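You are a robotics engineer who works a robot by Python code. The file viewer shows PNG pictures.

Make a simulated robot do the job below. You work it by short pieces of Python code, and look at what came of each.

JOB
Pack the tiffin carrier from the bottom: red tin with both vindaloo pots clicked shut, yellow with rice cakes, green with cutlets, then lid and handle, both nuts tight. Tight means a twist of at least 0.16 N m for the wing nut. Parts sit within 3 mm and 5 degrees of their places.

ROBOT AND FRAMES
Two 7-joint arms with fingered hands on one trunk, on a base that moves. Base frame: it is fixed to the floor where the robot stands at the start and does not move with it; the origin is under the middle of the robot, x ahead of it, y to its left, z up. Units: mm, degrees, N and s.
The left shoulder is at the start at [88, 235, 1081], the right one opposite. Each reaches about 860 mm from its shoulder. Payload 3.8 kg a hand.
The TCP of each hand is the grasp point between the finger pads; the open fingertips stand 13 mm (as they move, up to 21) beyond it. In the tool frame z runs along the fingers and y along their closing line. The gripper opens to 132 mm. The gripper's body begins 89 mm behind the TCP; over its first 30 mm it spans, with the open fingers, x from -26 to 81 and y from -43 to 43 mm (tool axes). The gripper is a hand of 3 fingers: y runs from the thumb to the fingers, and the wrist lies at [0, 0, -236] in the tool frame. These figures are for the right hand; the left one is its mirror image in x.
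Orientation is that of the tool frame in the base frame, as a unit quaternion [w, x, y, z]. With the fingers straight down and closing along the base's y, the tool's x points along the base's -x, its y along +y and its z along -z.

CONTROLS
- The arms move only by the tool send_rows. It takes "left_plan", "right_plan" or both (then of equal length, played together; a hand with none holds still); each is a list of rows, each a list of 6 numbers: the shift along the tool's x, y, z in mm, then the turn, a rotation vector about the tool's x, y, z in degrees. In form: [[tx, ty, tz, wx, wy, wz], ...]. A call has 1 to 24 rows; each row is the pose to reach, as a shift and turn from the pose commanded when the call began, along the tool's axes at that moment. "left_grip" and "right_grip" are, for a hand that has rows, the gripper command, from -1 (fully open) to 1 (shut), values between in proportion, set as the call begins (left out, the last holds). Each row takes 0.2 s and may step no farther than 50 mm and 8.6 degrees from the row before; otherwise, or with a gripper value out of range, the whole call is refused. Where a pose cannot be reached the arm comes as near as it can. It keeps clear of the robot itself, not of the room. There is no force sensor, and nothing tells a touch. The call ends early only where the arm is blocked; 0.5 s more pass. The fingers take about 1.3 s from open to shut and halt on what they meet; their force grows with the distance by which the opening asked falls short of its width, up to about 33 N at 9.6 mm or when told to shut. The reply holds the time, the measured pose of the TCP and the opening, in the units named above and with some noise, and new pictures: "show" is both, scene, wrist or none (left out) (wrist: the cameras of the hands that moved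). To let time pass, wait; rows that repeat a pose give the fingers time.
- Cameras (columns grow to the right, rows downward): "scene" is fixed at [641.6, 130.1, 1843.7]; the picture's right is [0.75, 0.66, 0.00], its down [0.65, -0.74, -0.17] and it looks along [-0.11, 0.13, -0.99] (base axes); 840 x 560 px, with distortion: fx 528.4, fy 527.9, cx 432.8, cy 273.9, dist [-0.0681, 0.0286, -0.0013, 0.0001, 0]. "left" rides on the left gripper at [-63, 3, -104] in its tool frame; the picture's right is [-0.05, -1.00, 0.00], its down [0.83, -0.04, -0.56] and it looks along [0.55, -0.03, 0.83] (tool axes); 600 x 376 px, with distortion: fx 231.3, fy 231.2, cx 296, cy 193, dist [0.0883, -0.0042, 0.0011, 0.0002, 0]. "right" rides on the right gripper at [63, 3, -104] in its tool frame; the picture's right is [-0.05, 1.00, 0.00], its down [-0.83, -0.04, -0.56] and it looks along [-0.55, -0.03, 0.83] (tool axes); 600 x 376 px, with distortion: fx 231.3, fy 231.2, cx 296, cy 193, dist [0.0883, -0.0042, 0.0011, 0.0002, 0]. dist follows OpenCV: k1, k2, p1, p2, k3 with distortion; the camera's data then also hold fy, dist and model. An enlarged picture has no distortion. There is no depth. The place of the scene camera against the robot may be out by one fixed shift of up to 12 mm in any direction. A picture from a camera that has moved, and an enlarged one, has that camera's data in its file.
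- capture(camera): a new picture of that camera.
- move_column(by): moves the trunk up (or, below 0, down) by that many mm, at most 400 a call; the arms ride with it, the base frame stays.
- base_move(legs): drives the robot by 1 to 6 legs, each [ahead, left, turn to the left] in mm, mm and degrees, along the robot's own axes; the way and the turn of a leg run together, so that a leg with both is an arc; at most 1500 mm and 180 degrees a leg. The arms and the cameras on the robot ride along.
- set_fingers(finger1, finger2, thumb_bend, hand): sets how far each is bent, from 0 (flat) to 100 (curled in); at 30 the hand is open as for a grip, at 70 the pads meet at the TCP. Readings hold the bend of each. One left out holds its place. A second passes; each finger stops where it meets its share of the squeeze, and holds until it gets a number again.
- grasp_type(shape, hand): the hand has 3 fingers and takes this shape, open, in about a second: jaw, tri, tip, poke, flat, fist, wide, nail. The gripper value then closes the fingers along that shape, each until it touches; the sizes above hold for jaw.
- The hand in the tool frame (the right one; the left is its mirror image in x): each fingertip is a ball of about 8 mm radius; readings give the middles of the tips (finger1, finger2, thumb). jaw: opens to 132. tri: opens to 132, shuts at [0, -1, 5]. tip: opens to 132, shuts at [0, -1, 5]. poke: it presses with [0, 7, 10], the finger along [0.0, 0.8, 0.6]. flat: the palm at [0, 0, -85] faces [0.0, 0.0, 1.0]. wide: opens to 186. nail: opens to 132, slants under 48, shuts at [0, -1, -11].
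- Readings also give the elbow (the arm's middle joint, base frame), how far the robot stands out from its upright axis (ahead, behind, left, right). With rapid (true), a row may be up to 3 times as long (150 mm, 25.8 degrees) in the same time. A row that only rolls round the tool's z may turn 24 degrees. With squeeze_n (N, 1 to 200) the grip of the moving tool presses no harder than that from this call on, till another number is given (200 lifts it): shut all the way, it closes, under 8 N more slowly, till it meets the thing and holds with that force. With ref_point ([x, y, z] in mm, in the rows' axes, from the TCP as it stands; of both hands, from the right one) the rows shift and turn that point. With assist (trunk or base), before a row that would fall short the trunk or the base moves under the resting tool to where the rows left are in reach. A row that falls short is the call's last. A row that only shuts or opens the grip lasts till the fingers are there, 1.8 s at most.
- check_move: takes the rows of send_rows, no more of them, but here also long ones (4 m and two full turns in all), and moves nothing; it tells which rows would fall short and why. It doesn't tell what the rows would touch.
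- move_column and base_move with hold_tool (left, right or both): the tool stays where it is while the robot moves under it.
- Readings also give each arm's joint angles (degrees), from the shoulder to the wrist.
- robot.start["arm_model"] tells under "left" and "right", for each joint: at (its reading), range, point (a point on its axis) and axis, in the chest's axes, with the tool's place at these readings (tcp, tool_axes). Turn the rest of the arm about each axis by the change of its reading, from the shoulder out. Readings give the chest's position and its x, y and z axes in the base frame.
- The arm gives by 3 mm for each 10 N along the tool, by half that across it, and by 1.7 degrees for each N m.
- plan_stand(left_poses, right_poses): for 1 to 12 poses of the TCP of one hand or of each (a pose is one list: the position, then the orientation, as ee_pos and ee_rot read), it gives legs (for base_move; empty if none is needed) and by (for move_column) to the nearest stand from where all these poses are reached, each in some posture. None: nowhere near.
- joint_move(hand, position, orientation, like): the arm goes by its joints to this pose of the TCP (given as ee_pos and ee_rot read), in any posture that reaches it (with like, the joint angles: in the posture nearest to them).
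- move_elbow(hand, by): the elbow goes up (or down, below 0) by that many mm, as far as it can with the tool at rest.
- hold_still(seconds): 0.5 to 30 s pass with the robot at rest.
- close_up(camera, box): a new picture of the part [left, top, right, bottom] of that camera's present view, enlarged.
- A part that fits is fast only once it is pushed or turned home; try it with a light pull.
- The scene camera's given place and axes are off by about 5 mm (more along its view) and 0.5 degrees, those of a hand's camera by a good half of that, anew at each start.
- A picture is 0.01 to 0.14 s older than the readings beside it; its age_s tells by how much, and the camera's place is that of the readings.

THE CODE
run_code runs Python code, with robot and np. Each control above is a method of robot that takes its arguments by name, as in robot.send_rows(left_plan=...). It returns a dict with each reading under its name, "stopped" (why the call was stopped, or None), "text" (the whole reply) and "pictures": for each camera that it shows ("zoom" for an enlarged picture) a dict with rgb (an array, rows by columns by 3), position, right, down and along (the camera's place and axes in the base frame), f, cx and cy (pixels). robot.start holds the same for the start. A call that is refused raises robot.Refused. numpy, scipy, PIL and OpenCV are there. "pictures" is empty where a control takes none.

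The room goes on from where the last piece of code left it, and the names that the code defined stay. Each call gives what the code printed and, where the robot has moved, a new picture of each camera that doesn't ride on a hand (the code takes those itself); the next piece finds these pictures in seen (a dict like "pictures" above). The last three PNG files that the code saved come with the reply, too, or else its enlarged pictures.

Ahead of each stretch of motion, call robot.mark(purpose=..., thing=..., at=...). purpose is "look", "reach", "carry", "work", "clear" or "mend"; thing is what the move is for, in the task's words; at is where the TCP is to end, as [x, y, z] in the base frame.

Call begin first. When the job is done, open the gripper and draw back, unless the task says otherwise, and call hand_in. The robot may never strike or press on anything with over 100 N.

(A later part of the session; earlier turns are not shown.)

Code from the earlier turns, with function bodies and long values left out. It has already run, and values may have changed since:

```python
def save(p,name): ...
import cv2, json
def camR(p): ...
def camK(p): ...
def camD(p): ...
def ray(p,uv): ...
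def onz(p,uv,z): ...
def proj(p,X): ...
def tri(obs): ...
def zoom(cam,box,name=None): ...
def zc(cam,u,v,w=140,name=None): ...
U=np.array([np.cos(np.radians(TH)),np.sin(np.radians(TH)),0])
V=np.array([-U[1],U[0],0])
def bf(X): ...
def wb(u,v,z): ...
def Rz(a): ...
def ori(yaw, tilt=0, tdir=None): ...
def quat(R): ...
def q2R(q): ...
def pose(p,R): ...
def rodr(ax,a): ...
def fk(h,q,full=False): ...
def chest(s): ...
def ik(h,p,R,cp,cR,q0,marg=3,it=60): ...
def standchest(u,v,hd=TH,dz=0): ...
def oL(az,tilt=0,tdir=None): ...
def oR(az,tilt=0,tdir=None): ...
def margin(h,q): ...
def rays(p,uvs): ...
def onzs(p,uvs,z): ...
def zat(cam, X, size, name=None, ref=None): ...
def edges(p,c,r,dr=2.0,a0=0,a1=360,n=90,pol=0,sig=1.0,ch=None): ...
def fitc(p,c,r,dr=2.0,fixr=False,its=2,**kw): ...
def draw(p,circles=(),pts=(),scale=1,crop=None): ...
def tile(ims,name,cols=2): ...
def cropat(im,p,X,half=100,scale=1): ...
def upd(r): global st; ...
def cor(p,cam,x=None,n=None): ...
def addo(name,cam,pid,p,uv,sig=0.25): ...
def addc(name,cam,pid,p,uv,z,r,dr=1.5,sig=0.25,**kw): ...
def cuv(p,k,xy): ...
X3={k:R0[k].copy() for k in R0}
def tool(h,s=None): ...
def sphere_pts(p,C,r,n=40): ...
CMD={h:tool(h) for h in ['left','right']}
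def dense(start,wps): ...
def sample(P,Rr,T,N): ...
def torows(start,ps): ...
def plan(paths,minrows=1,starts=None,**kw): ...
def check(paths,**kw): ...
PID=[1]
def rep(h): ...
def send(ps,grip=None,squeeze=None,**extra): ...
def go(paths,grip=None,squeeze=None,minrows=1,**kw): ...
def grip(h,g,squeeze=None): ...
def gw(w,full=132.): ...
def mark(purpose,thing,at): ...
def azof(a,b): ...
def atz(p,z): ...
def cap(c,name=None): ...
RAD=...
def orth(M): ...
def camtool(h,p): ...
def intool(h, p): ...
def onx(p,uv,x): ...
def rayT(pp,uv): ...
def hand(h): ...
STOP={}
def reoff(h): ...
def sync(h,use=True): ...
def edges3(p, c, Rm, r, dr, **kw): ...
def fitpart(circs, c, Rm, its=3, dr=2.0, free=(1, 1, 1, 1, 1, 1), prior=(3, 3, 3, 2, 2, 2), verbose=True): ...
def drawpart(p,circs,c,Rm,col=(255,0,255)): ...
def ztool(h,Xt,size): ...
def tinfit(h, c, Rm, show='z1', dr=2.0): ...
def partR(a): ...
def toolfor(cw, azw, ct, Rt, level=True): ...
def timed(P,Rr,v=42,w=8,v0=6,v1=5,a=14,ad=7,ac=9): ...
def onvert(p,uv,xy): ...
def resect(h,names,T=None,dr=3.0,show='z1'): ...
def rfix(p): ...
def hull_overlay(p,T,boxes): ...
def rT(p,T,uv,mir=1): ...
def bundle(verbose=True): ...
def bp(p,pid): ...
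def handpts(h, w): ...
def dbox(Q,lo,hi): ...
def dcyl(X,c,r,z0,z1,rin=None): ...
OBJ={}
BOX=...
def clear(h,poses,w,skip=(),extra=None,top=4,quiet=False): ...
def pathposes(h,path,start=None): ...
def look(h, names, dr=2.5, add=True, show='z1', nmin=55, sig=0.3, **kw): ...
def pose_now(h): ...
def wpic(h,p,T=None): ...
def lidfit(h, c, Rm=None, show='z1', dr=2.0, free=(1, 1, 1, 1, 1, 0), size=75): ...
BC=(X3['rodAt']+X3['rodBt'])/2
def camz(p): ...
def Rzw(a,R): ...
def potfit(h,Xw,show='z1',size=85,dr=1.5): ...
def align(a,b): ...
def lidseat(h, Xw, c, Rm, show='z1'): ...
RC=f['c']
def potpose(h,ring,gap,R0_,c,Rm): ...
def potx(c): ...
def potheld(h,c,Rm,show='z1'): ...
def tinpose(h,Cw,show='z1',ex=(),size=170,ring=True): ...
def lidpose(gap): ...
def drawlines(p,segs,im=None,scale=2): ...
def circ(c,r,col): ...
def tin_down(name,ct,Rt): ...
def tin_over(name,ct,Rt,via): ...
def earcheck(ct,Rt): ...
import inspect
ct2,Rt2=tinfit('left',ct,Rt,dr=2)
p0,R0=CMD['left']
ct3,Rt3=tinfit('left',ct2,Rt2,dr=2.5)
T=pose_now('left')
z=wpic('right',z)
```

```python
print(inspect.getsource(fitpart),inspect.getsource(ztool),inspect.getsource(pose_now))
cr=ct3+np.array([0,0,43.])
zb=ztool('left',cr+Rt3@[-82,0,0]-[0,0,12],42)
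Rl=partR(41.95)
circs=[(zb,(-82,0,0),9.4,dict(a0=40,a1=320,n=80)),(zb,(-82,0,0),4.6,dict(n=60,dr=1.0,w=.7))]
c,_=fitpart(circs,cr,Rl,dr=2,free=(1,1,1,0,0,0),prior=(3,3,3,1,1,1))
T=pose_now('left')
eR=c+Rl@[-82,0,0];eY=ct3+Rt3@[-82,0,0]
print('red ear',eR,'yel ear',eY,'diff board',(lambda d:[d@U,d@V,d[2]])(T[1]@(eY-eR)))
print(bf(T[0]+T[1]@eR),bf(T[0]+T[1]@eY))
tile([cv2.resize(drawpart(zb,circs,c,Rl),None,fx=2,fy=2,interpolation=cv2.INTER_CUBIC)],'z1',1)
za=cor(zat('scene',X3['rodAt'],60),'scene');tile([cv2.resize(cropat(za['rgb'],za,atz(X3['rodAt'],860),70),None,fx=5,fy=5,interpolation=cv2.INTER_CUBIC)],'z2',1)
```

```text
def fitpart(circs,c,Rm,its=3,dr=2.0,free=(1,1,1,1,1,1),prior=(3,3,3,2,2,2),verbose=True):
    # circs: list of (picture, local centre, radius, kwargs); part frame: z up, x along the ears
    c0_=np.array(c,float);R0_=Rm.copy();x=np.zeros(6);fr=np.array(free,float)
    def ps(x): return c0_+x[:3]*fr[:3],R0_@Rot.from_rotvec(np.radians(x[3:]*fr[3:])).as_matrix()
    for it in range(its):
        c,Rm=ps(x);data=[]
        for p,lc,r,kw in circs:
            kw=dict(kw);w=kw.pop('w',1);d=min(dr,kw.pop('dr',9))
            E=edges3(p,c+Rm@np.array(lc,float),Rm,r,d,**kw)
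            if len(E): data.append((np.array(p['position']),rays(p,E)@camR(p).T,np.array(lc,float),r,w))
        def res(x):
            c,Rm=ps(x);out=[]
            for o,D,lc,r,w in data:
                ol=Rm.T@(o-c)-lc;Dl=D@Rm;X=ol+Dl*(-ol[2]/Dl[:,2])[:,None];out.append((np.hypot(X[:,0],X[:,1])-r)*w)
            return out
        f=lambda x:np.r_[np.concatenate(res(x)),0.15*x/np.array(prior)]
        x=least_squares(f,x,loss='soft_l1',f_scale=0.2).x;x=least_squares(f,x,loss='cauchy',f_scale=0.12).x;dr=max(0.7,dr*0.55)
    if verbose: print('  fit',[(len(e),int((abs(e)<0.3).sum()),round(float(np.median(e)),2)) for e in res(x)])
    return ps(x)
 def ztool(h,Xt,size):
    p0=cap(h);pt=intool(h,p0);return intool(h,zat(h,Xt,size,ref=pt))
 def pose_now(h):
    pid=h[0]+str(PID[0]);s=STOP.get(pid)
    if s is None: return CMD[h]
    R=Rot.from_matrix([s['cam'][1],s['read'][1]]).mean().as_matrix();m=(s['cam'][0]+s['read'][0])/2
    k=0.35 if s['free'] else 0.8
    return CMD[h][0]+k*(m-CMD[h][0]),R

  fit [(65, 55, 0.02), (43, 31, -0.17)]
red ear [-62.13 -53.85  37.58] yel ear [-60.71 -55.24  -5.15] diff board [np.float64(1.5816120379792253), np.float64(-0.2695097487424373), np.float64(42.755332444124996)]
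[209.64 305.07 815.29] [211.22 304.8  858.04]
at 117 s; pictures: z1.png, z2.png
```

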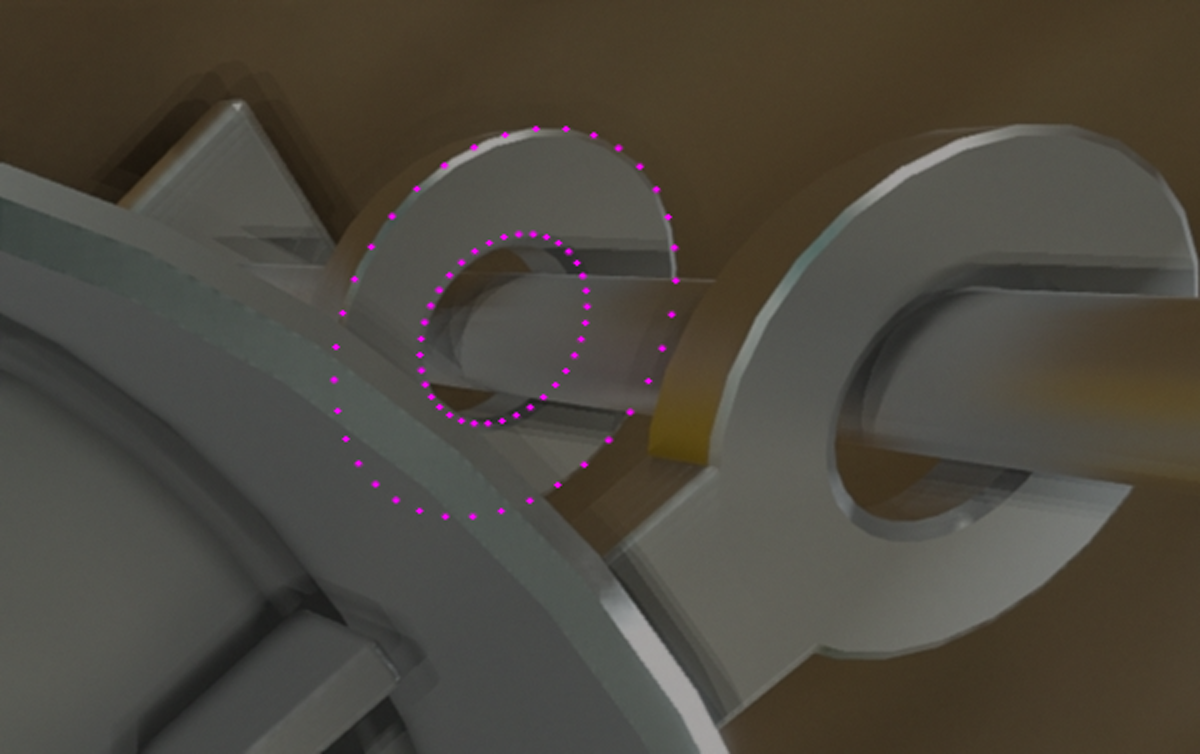

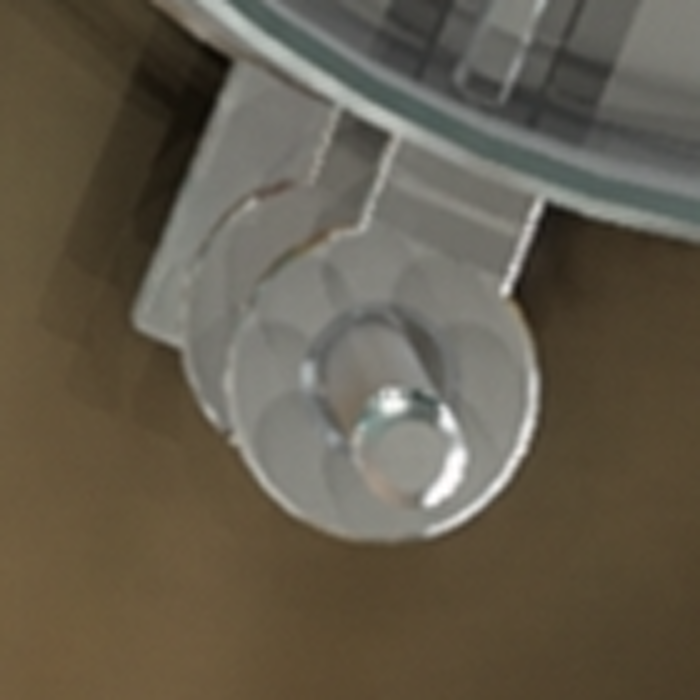

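```python
p0,R0=CMD['left'];p1=p0-1.3*U-0.3*V
mark('carry','yellow tin',atz(p1,848))
send({'left':[(atz(p0,851),R0),(atz((p0+p1)/2,853.2),R0),(atz(p1,853.2),R0),(atz(p1,851.5),R0),(atz(p1,849.5),R0),(atz(p1,847.3),R0)]});hand('left');sync('left',False)
ct3,Rt3=tinfit('left',ct3,Rt3,dr=2.0,show=None)
def earrel(ct3,Rt3,dz,show='z1'):
    cr=ct3+np.array([0,0,dz]);Rl=partR(np.degrees(np.arctan2(Rt3[1,0],Rt3[0,0])))
    zb=ztool('left',cr+Rt3@[-82,0,0]-[0,0,12],42)
    circs=[(zb,(-82,0,0),9.4,dict(a0=40,a1=320,n=80)),(zb,(-82,0,0),4.6,dict(n=60,dr=1.0,w=.7))]
    c,_=fitpart(circs,cr,Rl,dr=2.5,its=4,free=(1,1,1,0,0,0),prior=(3,3,5,1,1,1))
    T=pose_now('left');eR=c+Rl@[-82,0,0];eY=ct3+Rt3@[-82,0,0];d=T[1]@(eY-eR)
    print('upper-lower ear (board)',np.array([d@U,d@V,d[2]]),bf(T[0]+T[1]@eR),bf(T[0]+T[1]@eY))
    tile([cv2.resize(drawpart(zb,circs,c,Rl),None,fx=2,fy=2,interpolation=cv2.INTER_CUBIC)],show,1)
T=pose_now('left');earrel(ct3,Rt3,(T[0]+T[1]@ct3)[2]-815.3)
z=zoom('right',[500,40,600,170],'z2')
```

```text
left at [210.7 224.1 853.6] err [1.81 1.31 6.3 ] [ 0.3  -0.38  0.14] w 126.7 q [113.3, 36.2, -73.6, 90.8, -89.6, 90.5, 123.1]
left clock 118.2 w 126.7 bend [32.0, 31.0, 31.0] [[-13.0, 70.7, 5.3], [11.7, 72.1, 4.9], [0.4, -75.1, 3.3]]
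left cam [2.25 0.31 7.38] read [1.81 1.31 6.3 ] rot [ 0.33 -0.4   0.11]
  fit [(50, 44, 0.07), (52, 51, 0.05), (29, 26, -0.02), (32, 32, -0.09), (123, 110, 0.01)]
  in tool [ 0.3  -0.92 -5.31] up [0.0107, -0.016, -0.9998] ear az 41.97
  fit [(59, 54, 0.01), (46, 27, -0.24)]
upper-lower ear (board) [ 1.55  0.53 41.72] [209.84 305.34 816.41] [211.39 305.86 858.13]
at 118 s; pictures: scene, z1.png, z2.png
```

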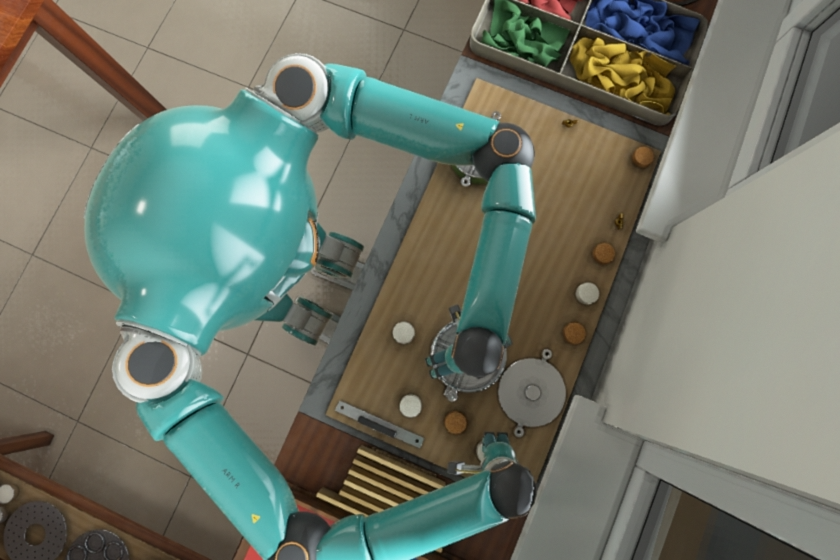

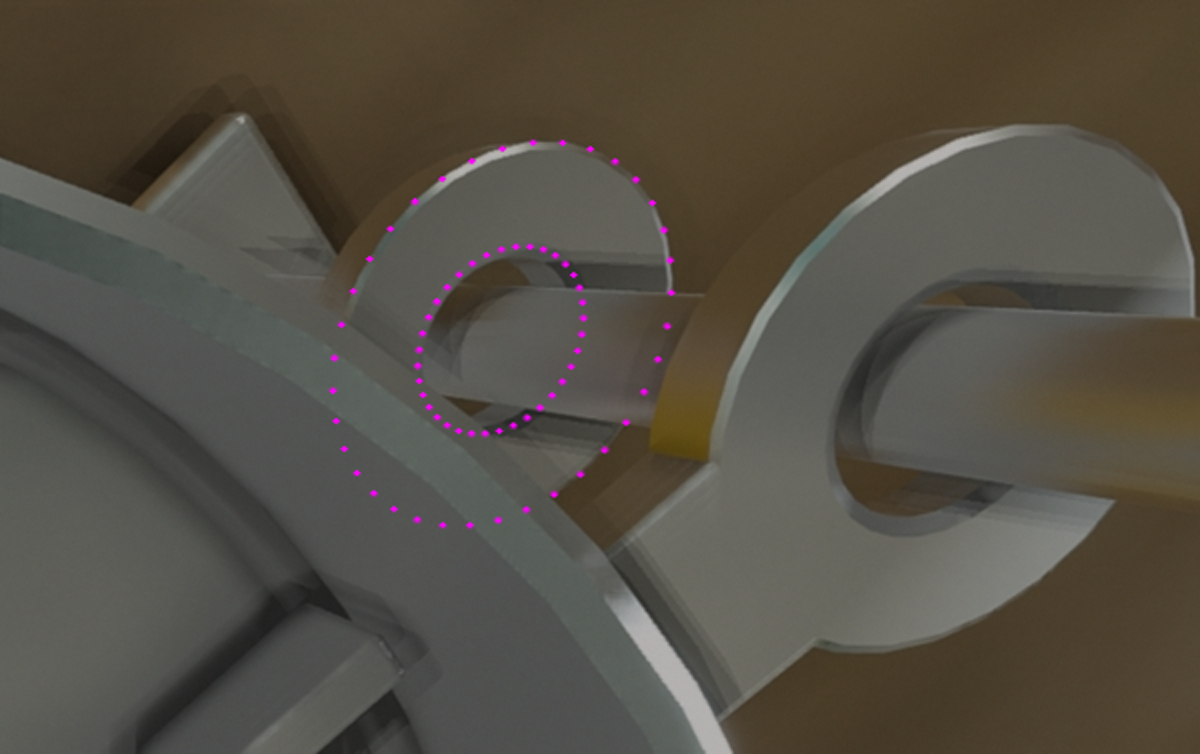

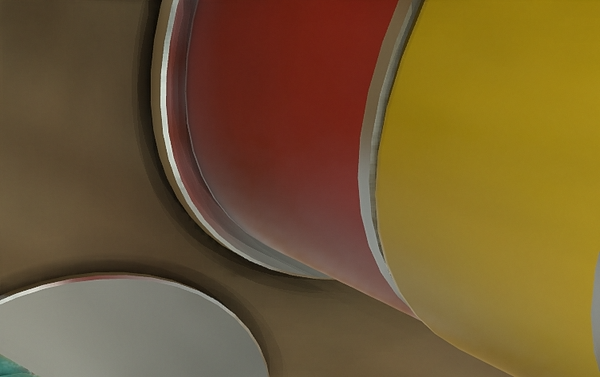

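```python
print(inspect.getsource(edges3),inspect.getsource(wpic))
zs=[robot.close_up(camera='right',box=[480,20,600,150])['pictures']['zoom'] for i in range(6)]
print([np.round(z['position'],1).tolist() for z in zs], CMD['right'][0]+CMD['right'][1]@[63,3,-104])
z=dict(zs[0]);z['rgb']=np.mean([q['rgb'] for q in zs],0).astype(np.uint8)
im=cv2.resize((255*(z['rgb']/255.)**0.6).astype(np.uint8),None,fx=2.5,fy=2.5,interpolation=cv2.INTER_CUBIC)
tile([im],'z1',1)
z2=zoom('right',[455,60,530,123]);im=cv2.resize((255*(z2['rgb']/255.)**0.55).astype(np.uint8),None,fx=2.5,fy=2.5,interpolation=cv2.INTER_CUBIC);tile([im],'z2',1)
```

```text
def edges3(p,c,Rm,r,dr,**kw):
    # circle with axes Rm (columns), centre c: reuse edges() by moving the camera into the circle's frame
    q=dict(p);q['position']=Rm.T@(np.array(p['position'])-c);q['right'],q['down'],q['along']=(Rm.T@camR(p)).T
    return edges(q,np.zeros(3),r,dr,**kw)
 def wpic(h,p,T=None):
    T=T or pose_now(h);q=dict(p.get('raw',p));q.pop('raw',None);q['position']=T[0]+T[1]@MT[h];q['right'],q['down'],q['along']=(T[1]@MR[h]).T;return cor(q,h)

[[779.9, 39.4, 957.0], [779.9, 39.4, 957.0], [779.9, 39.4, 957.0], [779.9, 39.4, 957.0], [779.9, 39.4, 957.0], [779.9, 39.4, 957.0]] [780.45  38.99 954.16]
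at 118 s; pictures: z1.png, z2.png
```

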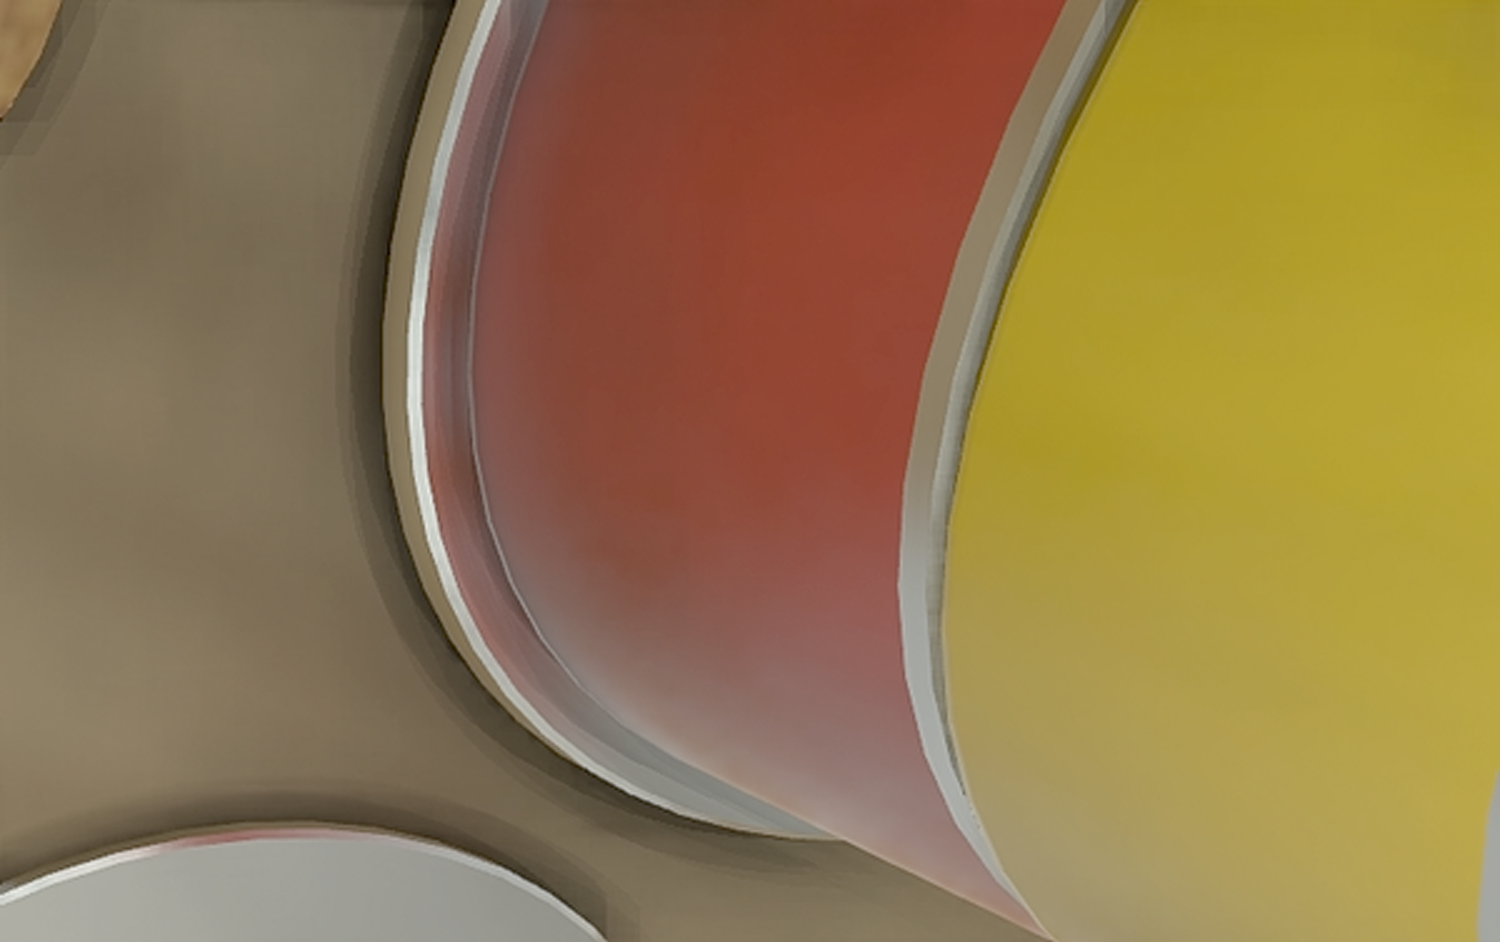

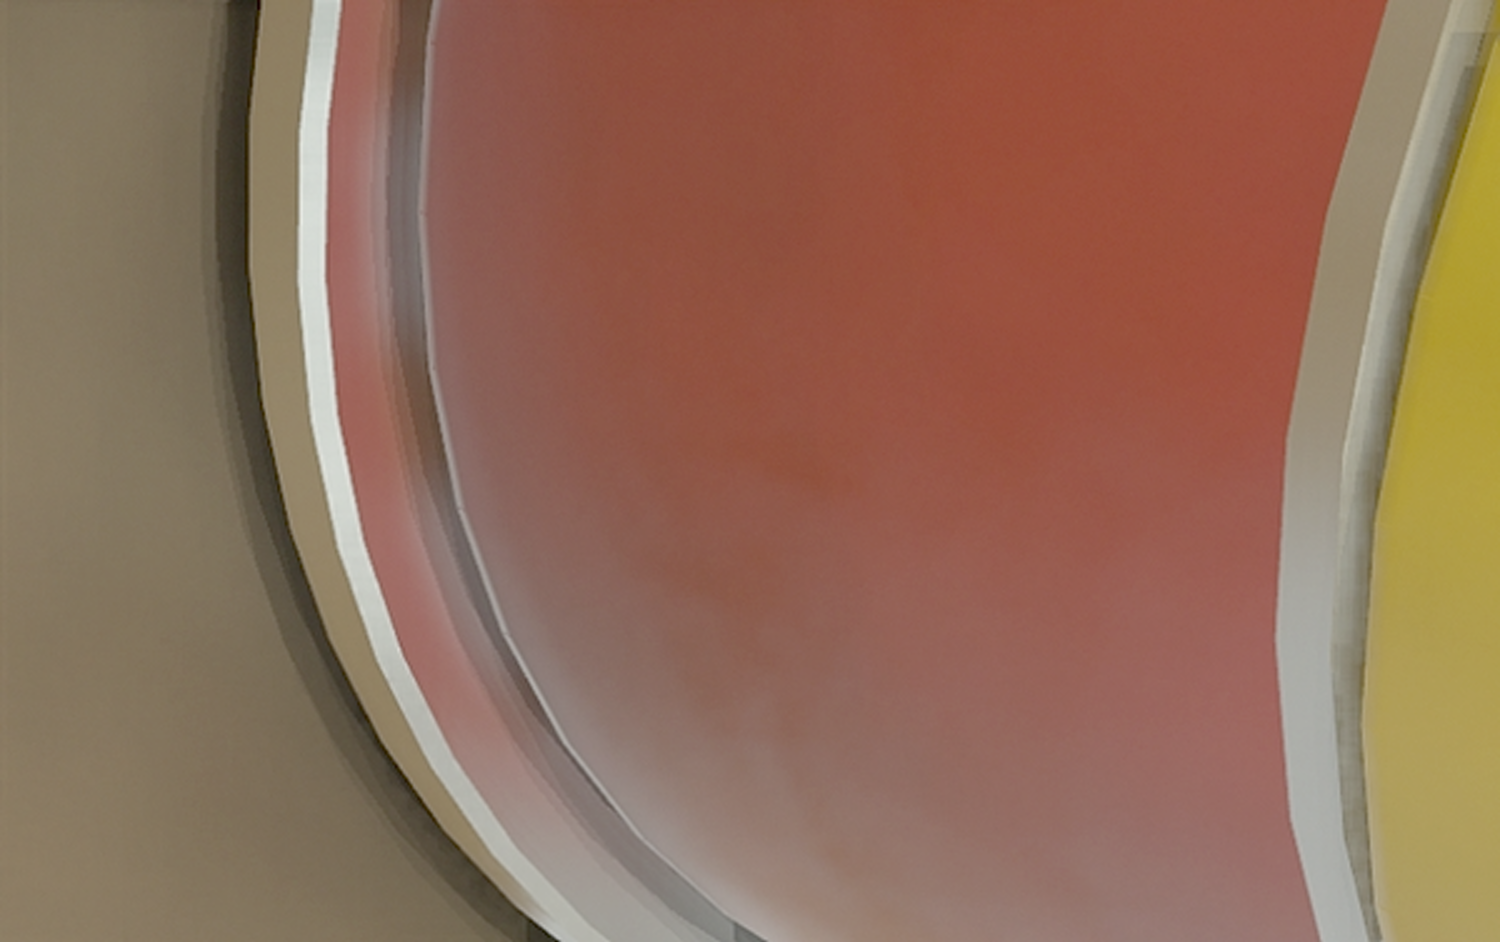

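```python
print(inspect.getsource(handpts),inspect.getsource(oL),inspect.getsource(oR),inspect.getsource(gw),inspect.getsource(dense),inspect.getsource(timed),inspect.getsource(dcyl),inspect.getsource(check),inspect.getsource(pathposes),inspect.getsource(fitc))
print(handpts('right',36).round(0).tolist()[:60]);print(BOX);print({k:RAD[k] for k in RAD})
```

```text
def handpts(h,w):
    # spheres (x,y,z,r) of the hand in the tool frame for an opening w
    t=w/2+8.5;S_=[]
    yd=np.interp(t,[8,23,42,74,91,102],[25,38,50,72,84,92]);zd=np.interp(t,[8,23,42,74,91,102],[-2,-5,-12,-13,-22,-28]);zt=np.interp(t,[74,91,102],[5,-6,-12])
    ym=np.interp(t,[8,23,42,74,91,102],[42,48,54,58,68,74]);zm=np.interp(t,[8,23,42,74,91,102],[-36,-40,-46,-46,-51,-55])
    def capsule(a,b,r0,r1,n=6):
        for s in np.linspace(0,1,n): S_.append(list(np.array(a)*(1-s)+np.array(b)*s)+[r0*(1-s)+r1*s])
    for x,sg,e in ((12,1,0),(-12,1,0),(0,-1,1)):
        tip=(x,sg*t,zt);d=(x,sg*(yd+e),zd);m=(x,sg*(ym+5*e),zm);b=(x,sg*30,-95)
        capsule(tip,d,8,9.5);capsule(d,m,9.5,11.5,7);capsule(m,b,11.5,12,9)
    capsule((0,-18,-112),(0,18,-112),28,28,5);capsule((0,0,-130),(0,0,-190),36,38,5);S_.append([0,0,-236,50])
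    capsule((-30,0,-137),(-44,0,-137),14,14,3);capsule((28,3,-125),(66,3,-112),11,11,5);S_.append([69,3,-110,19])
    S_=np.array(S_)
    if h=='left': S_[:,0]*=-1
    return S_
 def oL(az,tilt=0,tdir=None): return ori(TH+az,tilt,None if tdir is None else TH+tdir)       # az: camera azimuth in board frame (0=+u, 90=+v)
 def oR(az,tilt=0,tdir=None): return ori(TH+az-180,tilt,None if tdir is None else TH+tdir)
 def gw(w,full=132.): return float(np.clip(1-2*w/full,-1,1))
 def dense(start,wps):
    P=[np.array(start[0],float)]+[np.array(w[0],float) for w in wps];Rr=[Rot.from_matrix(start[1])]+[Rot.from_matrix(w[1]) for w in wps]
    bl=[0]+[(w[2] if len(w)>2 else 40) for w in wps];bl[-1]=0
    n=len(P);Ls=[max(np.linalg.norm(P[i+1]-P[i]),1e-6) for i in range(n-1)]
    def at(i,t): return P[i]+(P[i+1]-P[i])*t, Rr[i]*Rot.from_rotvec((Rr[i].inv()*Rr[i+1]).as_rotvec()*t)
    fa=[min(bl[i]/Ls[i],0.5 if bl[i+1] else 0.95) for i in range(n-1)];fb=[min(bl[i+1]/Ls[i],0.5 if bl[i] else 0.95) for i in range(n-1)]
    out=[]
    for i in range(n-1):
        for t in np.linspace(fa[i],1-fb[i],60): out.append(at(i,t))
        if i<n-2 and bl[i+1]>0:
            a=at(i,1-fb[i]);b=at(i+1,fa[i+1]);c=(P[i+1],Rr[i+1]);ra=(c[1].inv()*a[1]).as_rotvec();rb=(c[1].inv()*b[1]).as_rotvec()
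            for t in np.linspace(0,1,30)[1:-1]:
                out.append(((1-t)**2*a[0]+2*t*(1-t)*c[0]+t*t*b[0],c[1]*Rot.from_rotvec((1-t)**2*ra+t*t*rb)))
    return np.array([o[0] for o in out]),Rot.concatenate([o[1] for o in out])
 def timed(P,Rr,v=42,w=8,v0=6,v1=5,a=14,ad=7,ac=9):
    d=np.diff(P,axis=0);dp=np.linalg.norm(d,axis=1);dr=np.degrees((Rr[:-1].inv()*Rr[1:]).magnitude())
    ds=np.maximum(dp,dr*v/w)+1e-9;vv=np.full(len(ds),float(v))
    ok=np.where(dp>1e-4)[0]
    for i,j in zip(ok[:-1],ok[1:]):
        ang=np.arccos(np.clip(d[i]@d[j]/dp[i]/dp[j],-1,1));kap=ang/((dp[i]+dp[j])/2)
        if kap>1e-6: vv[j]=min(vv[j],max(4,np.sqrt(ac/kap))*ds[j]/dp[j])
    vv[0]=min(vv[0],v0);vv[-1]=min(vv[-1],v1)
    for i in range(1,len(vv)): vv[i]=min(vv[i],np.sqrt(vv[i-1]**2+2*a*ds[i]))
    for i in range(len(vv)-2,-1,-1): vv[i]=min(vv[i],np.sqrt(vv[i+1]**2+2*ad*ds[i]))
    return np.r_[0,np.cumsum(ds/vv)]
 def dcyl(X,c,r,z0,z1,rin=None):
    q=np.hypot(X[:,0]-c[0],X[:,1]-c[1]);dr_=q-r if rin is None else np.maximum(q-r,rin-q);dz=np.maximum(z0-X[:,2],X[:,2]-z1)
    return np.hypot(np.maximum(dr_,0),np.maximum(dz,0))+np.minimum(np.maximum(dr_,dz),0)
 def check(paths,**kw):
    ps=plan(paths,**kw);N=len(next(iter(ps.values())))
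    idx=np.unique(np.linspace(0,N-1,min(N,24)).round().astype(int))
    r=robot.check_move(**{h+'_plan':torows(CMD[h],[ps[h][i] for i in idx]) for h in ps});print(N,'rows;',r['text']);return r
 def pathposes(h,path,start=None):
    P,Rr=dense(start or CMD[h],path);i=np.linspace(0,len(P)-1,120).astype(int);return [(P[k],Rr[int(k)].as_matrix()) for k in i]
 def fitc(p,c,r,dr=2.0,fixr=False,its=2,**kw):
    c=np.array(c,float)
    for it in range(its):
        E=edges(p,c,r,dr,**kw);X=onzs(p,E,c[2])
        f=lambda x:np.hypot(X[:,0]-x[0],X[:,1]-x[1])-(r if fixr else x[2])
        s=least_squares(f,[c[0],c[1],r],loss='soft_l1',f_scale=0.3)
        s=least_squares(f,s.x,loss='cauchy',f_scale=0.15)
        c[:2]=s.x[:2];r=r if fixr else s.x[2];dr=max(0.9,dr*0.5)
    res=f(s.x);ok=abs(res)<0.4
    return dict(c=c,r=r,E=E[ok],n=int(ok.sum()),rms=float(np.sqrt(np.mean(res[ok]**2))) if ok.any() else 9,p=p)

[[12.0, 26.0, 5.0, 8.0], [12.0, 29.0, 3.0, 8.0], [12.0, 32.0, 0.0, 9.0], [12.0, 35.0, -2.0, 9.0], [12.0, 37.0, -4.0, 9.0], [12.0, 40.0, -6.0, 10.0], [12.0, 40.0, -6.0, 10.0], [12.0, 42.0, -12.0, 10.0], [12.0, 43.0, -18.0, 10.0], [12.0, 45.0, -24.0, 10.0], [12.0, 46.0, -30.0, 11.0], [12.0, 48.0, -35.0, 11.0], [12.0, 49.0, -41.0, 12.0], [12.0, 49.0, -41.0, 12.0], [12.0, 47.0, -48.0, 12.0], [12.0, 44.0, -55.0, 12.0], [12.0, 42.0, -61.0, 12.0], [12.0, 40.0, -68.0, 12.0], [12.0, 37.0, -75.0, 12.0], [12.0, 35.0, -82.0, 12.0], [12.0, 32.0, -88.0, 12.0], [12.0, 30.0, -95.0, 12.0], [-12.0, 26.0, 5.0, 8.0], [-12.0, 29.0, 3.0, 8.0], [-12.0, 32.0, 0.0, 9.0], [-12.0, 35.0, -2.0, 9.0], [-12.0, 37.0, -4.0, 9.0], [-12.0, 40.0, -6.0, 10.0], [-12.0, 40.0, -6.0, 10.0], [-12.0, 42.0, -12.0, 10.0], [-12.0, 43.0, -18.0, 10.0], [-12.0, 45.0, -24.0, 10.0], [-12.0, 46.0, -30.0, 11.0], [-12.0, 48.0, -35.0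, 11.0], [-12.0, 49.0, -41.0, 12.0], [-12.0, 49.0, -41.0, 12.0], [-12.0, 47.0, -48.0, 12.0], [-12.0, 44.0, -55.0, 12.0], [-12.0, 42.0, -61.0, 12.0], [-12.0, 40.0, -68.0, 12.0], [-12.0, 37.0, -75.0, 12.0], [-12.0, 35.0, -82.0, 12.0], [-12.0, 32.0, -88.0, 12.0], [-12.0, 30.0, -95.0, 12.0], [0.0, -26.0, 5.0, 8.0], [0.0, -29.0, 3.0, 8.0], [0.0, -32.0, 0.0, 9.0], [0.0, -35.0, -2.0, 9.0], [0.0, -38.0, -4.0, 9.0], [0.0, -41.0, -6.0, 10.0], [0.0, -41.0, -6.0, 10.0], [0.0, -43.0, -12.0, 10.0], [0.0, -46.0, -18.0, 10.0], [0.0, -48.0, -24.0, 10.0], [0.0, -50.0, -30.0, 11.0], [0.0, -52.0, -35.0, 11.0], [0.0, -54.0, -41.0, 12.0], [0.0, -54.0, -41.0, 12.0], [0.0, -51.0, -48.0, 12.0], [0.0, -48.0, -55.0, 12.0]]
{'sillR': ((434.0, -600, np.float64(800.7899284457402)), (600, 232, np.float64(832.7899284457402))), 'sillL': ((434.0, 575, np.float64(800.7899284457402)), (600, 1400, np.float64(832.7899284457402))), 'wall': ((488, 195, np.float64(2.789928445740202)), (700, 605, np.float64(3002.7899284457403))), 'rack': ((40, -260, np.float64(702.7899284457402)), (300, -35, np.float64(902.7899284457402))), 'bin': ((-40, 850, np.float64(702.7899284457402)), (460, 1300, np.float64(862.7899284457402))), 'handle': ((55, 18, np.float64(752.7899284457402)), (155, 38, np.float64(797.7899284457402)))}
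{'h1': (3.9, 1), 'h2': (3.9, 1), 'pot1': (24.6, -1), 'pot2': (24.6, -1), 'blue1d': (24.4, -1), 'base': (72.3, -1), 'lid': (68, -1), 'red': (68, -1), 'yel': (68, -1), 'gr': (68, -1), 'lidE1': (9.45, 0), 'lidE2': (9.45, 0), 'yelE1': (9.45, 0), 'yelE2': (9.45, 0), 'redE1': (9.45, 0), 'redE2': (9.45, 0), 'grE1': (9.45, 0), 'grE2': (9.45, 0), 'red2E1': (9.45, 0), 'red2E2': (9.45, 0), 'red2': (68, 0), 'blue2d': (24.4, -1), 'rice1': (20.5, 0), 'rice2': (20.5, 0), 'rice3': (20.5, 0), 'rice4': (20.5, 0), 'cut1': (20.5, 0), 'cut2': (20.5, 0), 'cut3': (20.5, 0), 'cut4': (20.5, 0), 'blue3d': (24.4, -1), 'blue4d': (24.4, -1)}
at 118 s; pictures: none, as the robot has not moved
```

```python
YC=wb(210.6,223.5,863.2)
OBJ['yel']=(YC,68,821.5,863.2,65.3);OBJ['yelE1']=(X3['rodAt'],9.5,800,857.2,None);OBJ['yelE2']=(X3['rodBt'],9.5,800,857.2,None);OBJ.pop('potA');OBJ.pop('potB')
oH={'left':oL,'right':oR}
def place_scan(C,ztop,key,w=36,ztl=14,off=27):
    for su,sv in ((1,1),(-1,1),(-1,-1),(1,-1)):
        P=C+su*off*U+sv*off*V
        for h,rng in (('left',range(-90,201,4)),('right',range(0,291,4))):
            res=[]
            for az in rng:
                R=oH[h](az)
                for drop in np.arange(0,14,1.):
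                    o=dict(clear(h,[(atz(P,ztop+ztl+drop),R)],w,quiet=True))
                    if o[key]>=1.0: break
                o2=dict(clear(h,[(atz(P,z_),R) for z_ in np.arange(ztop+ztl+drop,1000,6)],w,quiet=True))
                res.append((az,drop,round(min(o2['rodAt'],o2['rodBt']),1)))
            good=[r for r in res if r[2]>2];m=min(r[1] for r in good)
            print((su,sv),h,[(a,int(d),float(c)) for a,d,c in good if d<=m+0])
place_scan(YC,850,'yel')
```

```text
(1, 1) left [(54, 4, 2.2), (58, 4, 5.4)]
(1, 1) right [(236, 4, 3.8)]
(-1, 1) left [(-58, 4, 5.6), (-54, 4, 2.4)]
(-1, 1) right [(124, 4, 3.9)]
(-1, -1) left [(42, 7, 3.7)]
(-1, -1) right [(56, 4, 5.1)]
(1, -1) left [(122, 4, 5.9), (126, 4, 2.8)]
(1, -1) right [(136, 8, 4.4), (288, 8, 17.3)]
at 118 s; pictures: none, as the robot has not moved
```

```python
def place_tab(C,ztcp,key,w=36,off=27):
    for su,sv in ((1,1),(-1,1),(-1,-1),(1,-1)):
        P=C+su*off*U+sv*off*V
        for h,rng in (('left',range(-90,201,3)),('right',range(0,291,3))):
            res=[]
            for az in rng:
                R=oH[h](az);o=dict(clear(h,[(atz(P,ztcp),R)],w,quiet=True))
                if o[key]<0.3: continue
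                o2=dict(clear(h,[(atz(P,z_),R) for z_ in np.arange(ztcp,1000,6)],w,quiet=True))
                res.append((az,round(float(o[key]),1),round(float(min(o2['rodAt'],o2['rodBt'])),1)))
            print((su,sv),h,[r for r in res if r[2]>1.5])
place_tab(YC,869,'yel')
```

```text
(1, 1) left [(54, 2.0, 2.2), (57, 2.2, 4.6), (60, 1.4, 7.1), (63, 0.6, 9.6)]
(1, 1) right [(234, 2.0, 2.2), (237, 2.2, 4.6), (240, 1.4, 7.1), (243, 0.6, 9.6)]
(-1, 1) left [(-63, 0.6, 9.8), (-60, 1.4, 7.2), (-57, 2.2, 4.7), (-54, 2.0, 2.4)]
(-1, 1) right [(117, 0.6, 9.8), (120, 1.4, 7.2), (123, 2.2, 4.7), (126, 2.0, 2.4)]
(-1, -1) left []
(-1, -1) right [(54, 2.0, 3.5), (57, 2.2, 5.9), (60, 1.4, 8.4), (63, 0.6, 11.0)]
(1, -1) left [(117, 0.6, 10.0), (120, 1.4, 7.5), (123, 2.2, 5.1), (126, 2.0, 2.8)]
(1, -1) right []
at 118 s; pictures: none, as the robot has not moved
```

```python
p0,R0=CMD['left']
X3['rice4'][2]=781.4
mark('clear','yellow tin',atz(p0,886))
send({'left':[(atz(p0,852),R0),(atz(p0,852.5),R0),(atz(p0,853),R0),(atz(p0,856),R0),(atz(p0,868),R0),(atz(p0,886),R0)]},grip={'left':gw(152,186)})
hand('left')
ph=atz(X3['rice4'],840);Rh=oL(131)
path=[(atz(p0,905)+20*(ph-p0)*[1,1,0]/np.linalg.norm((ph-p0)[:2]),R0,15),(atz(p0+(ph-p0)*0.6,905),Rh,60),(atz(ph,870),Rh,25),(ph,Rh)]
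clear('left',pathposes('left',path),152,top=6);clear('left',pathposes('left',path),30,top=6);check({'left':path})
sync('left')
c,_=tinpose('left',YC,show='z1')
```

```text
left at [207.7 223.8 883.3] err [-0.99  0.11 -2.7 ] [-0.03  0.19  0.14] w 153.9 q [117.3, 37.7, -73.0, 91.0, -85.2, 92.2, 123.0]
left clock 119.9 w 153.9 bend [21.0, 21.0, 15.0] [[-12.0, 84.2, -0.4], [12.0, 84.1, -0.8], [-0.8, -84.8, -2.2]]
  clear left [('rodBt', 17.4), ('yel', 20.7), ('wall', 21.7), ('rodAt', 35.7), ('yelE2', 43.7), ('yelE1', 49.8)]
  clear left [('rodBt', 20.0), ('yel', 26.9), ('rodAt', 35.8), ('wall', 41.8), ('yelE2', 43.2), ('yelE1', 45.0)]
13 rows; every row is in reach
left fingertips at the last pose, as now bent (base frame): [[731.0, 385.0, 841.0], [752.0, 372.0, 841.0], [827.0, 524.0, 842.0]]
left cam [-0.76 -0.31 -1.6 ] read [-0.99  0.11 -2.7 ] rot [-0.04  0.18  0.08]
  fit [(92, 45, -0.08), (68, 40, 0.11)]
  tin in tool [ 1.2  -1.51 20.04] world shift [-0.47 -0.08  1.9 ]
at 120 s; pictures: scene, z1.png
```

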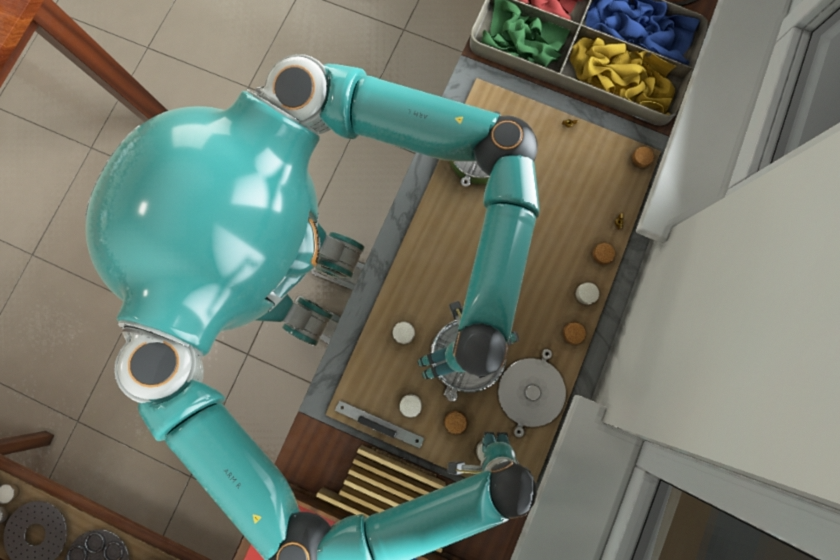

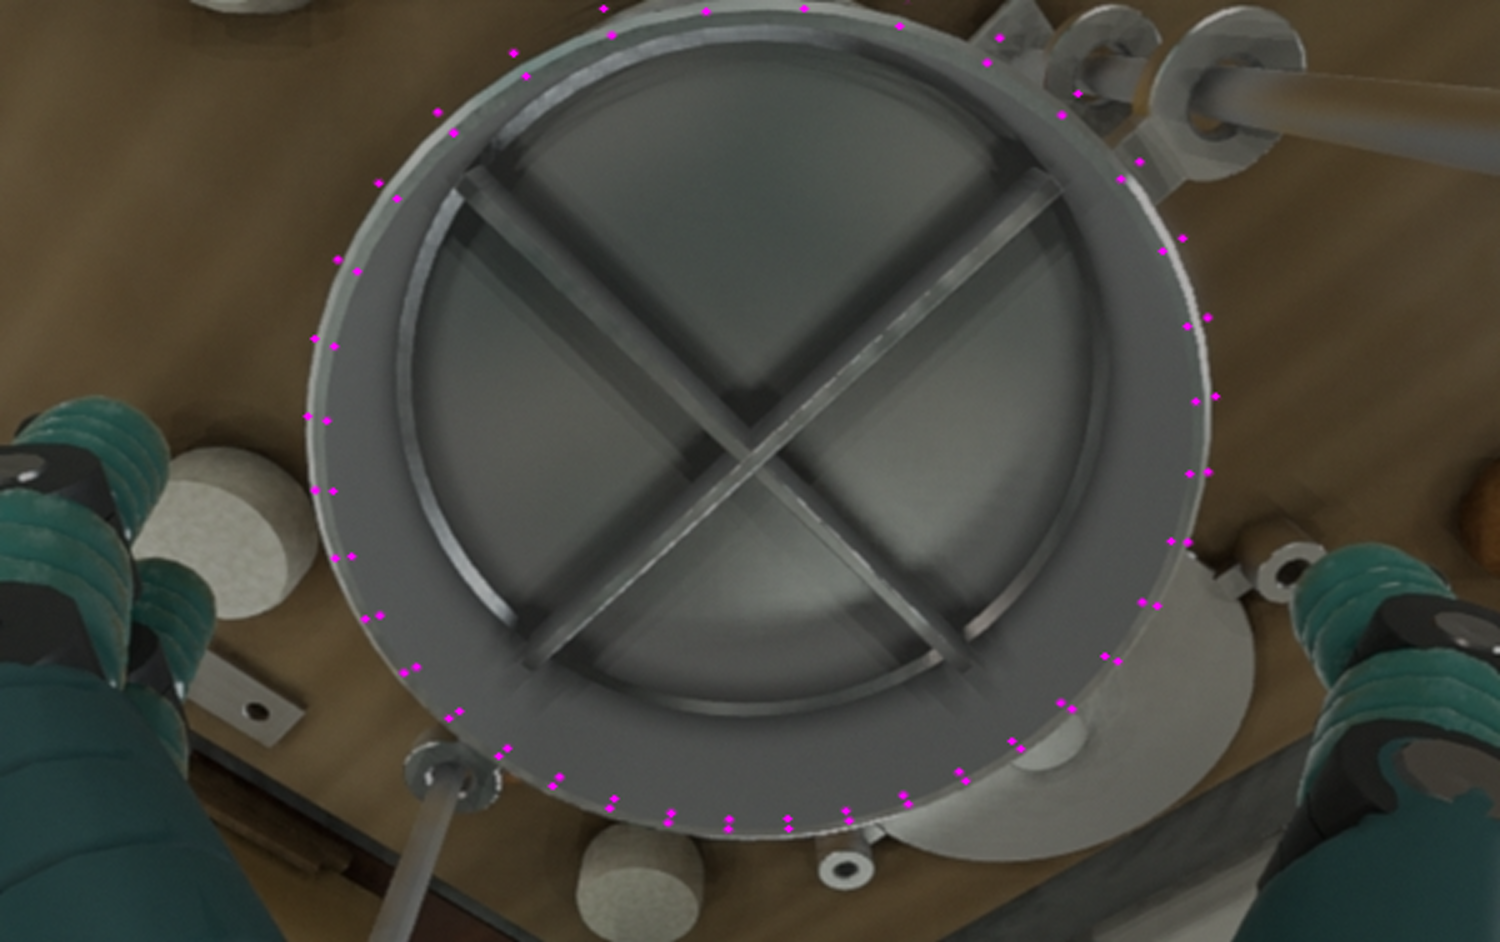

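```python
pr,Rr_=STOP['l'+str(PID[0])]['cam'];pr2,_=STOP['l'+str(PID[0])]['read'];pm=(pr+pr2)/2
cg=Rr_.T@(atz(YC,857.2)-pm);print(cg)
c,Rm=tinfit('left',cg,partR(41.95),dr=3,show=None)
c,Rm=tinfit('left',c,Rm,dr=1.5,show='z1')
print(bf(pm+Rr_@c),bf(pose_now('left')[0]+pose_now('left')[1]@c),Rr_@Rm[:,2])
zs=cor(zat('scene',X3['rodAt'],60),'scene');eA=fitc(zs,atz(X3['rodAt'],857.2),9.45,2.5,its=3,pol=-1);print('earA scene',bf(eA['c']),eA['r'],eA['n'])
mark('reach','rice cake',atz(ph,795))
go({'left':path},grip={'left':gw(32,186)},v=42);hand('left');sync('left')
zl=ztool('left',pose_now('left')[1].T@(X3['rice4']-[0,0,8]-pose_now('left')[0]),70);zr=ztool('right',pose_now('right')[1].T@(X3['rice3']-[0,0,8]-pose_now('right')[0]),70)
tile([cv2.resize(q['rgb'],None,fx=1.6,fy=1.6,interpolation=cv2.INTER_CUBIC) for q in (zl,zr)],'z2',2)
```

```text
[ 2.06 -2.19 26.64]
  fit [(51, 44, 0.07), (51, 47, 0.04), (32, 27, -0.02), (32, 31, -0.1), (131, 118, 0.03)]
  in tool [ 3.11 -1.27 24.98] up [0.0059, -0.0026, -1.0] ear az 41.85
  fit [(52, 46, 0.08), (51, 46, 0.05), (29, 29, -0.01), (31, 31, -0.09), (125, 114, 0.04)]
  in tool [ 3.08 -1.3  25.  ] up [0.0067, -0.0044, -1.0] ear az 41.85
[210.62 222.15 858.84] [211.2  222.03 860.14] [0.01 0.   1.  ]
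earA scene [211.21 140.56 857.2 ] 9.540658687573535 75
left at [396.2 434.7 841.3] err [ 1.86 -0.23  1.3 ] [-0.03 -0.11  0.23] w 31.6 q [110.1, 45.4, -73.7, 50.8, -89.2, 89.5, 72.8]
left clock 122.9 w 31.6 bend [60.0, 60.0, 61.0] [[-12.1, 23.6, 4.5], [11.7, 24.3, 5.1], [0.8, -24.8, 3.2]]
left cam [ 1.72 -0.42  1.95] read [ 1.86 -0.23  1.3 ] rot [-0.02 -0.03  0.17]
at 123 s; pictures: scene, z1.png, z2.png
```

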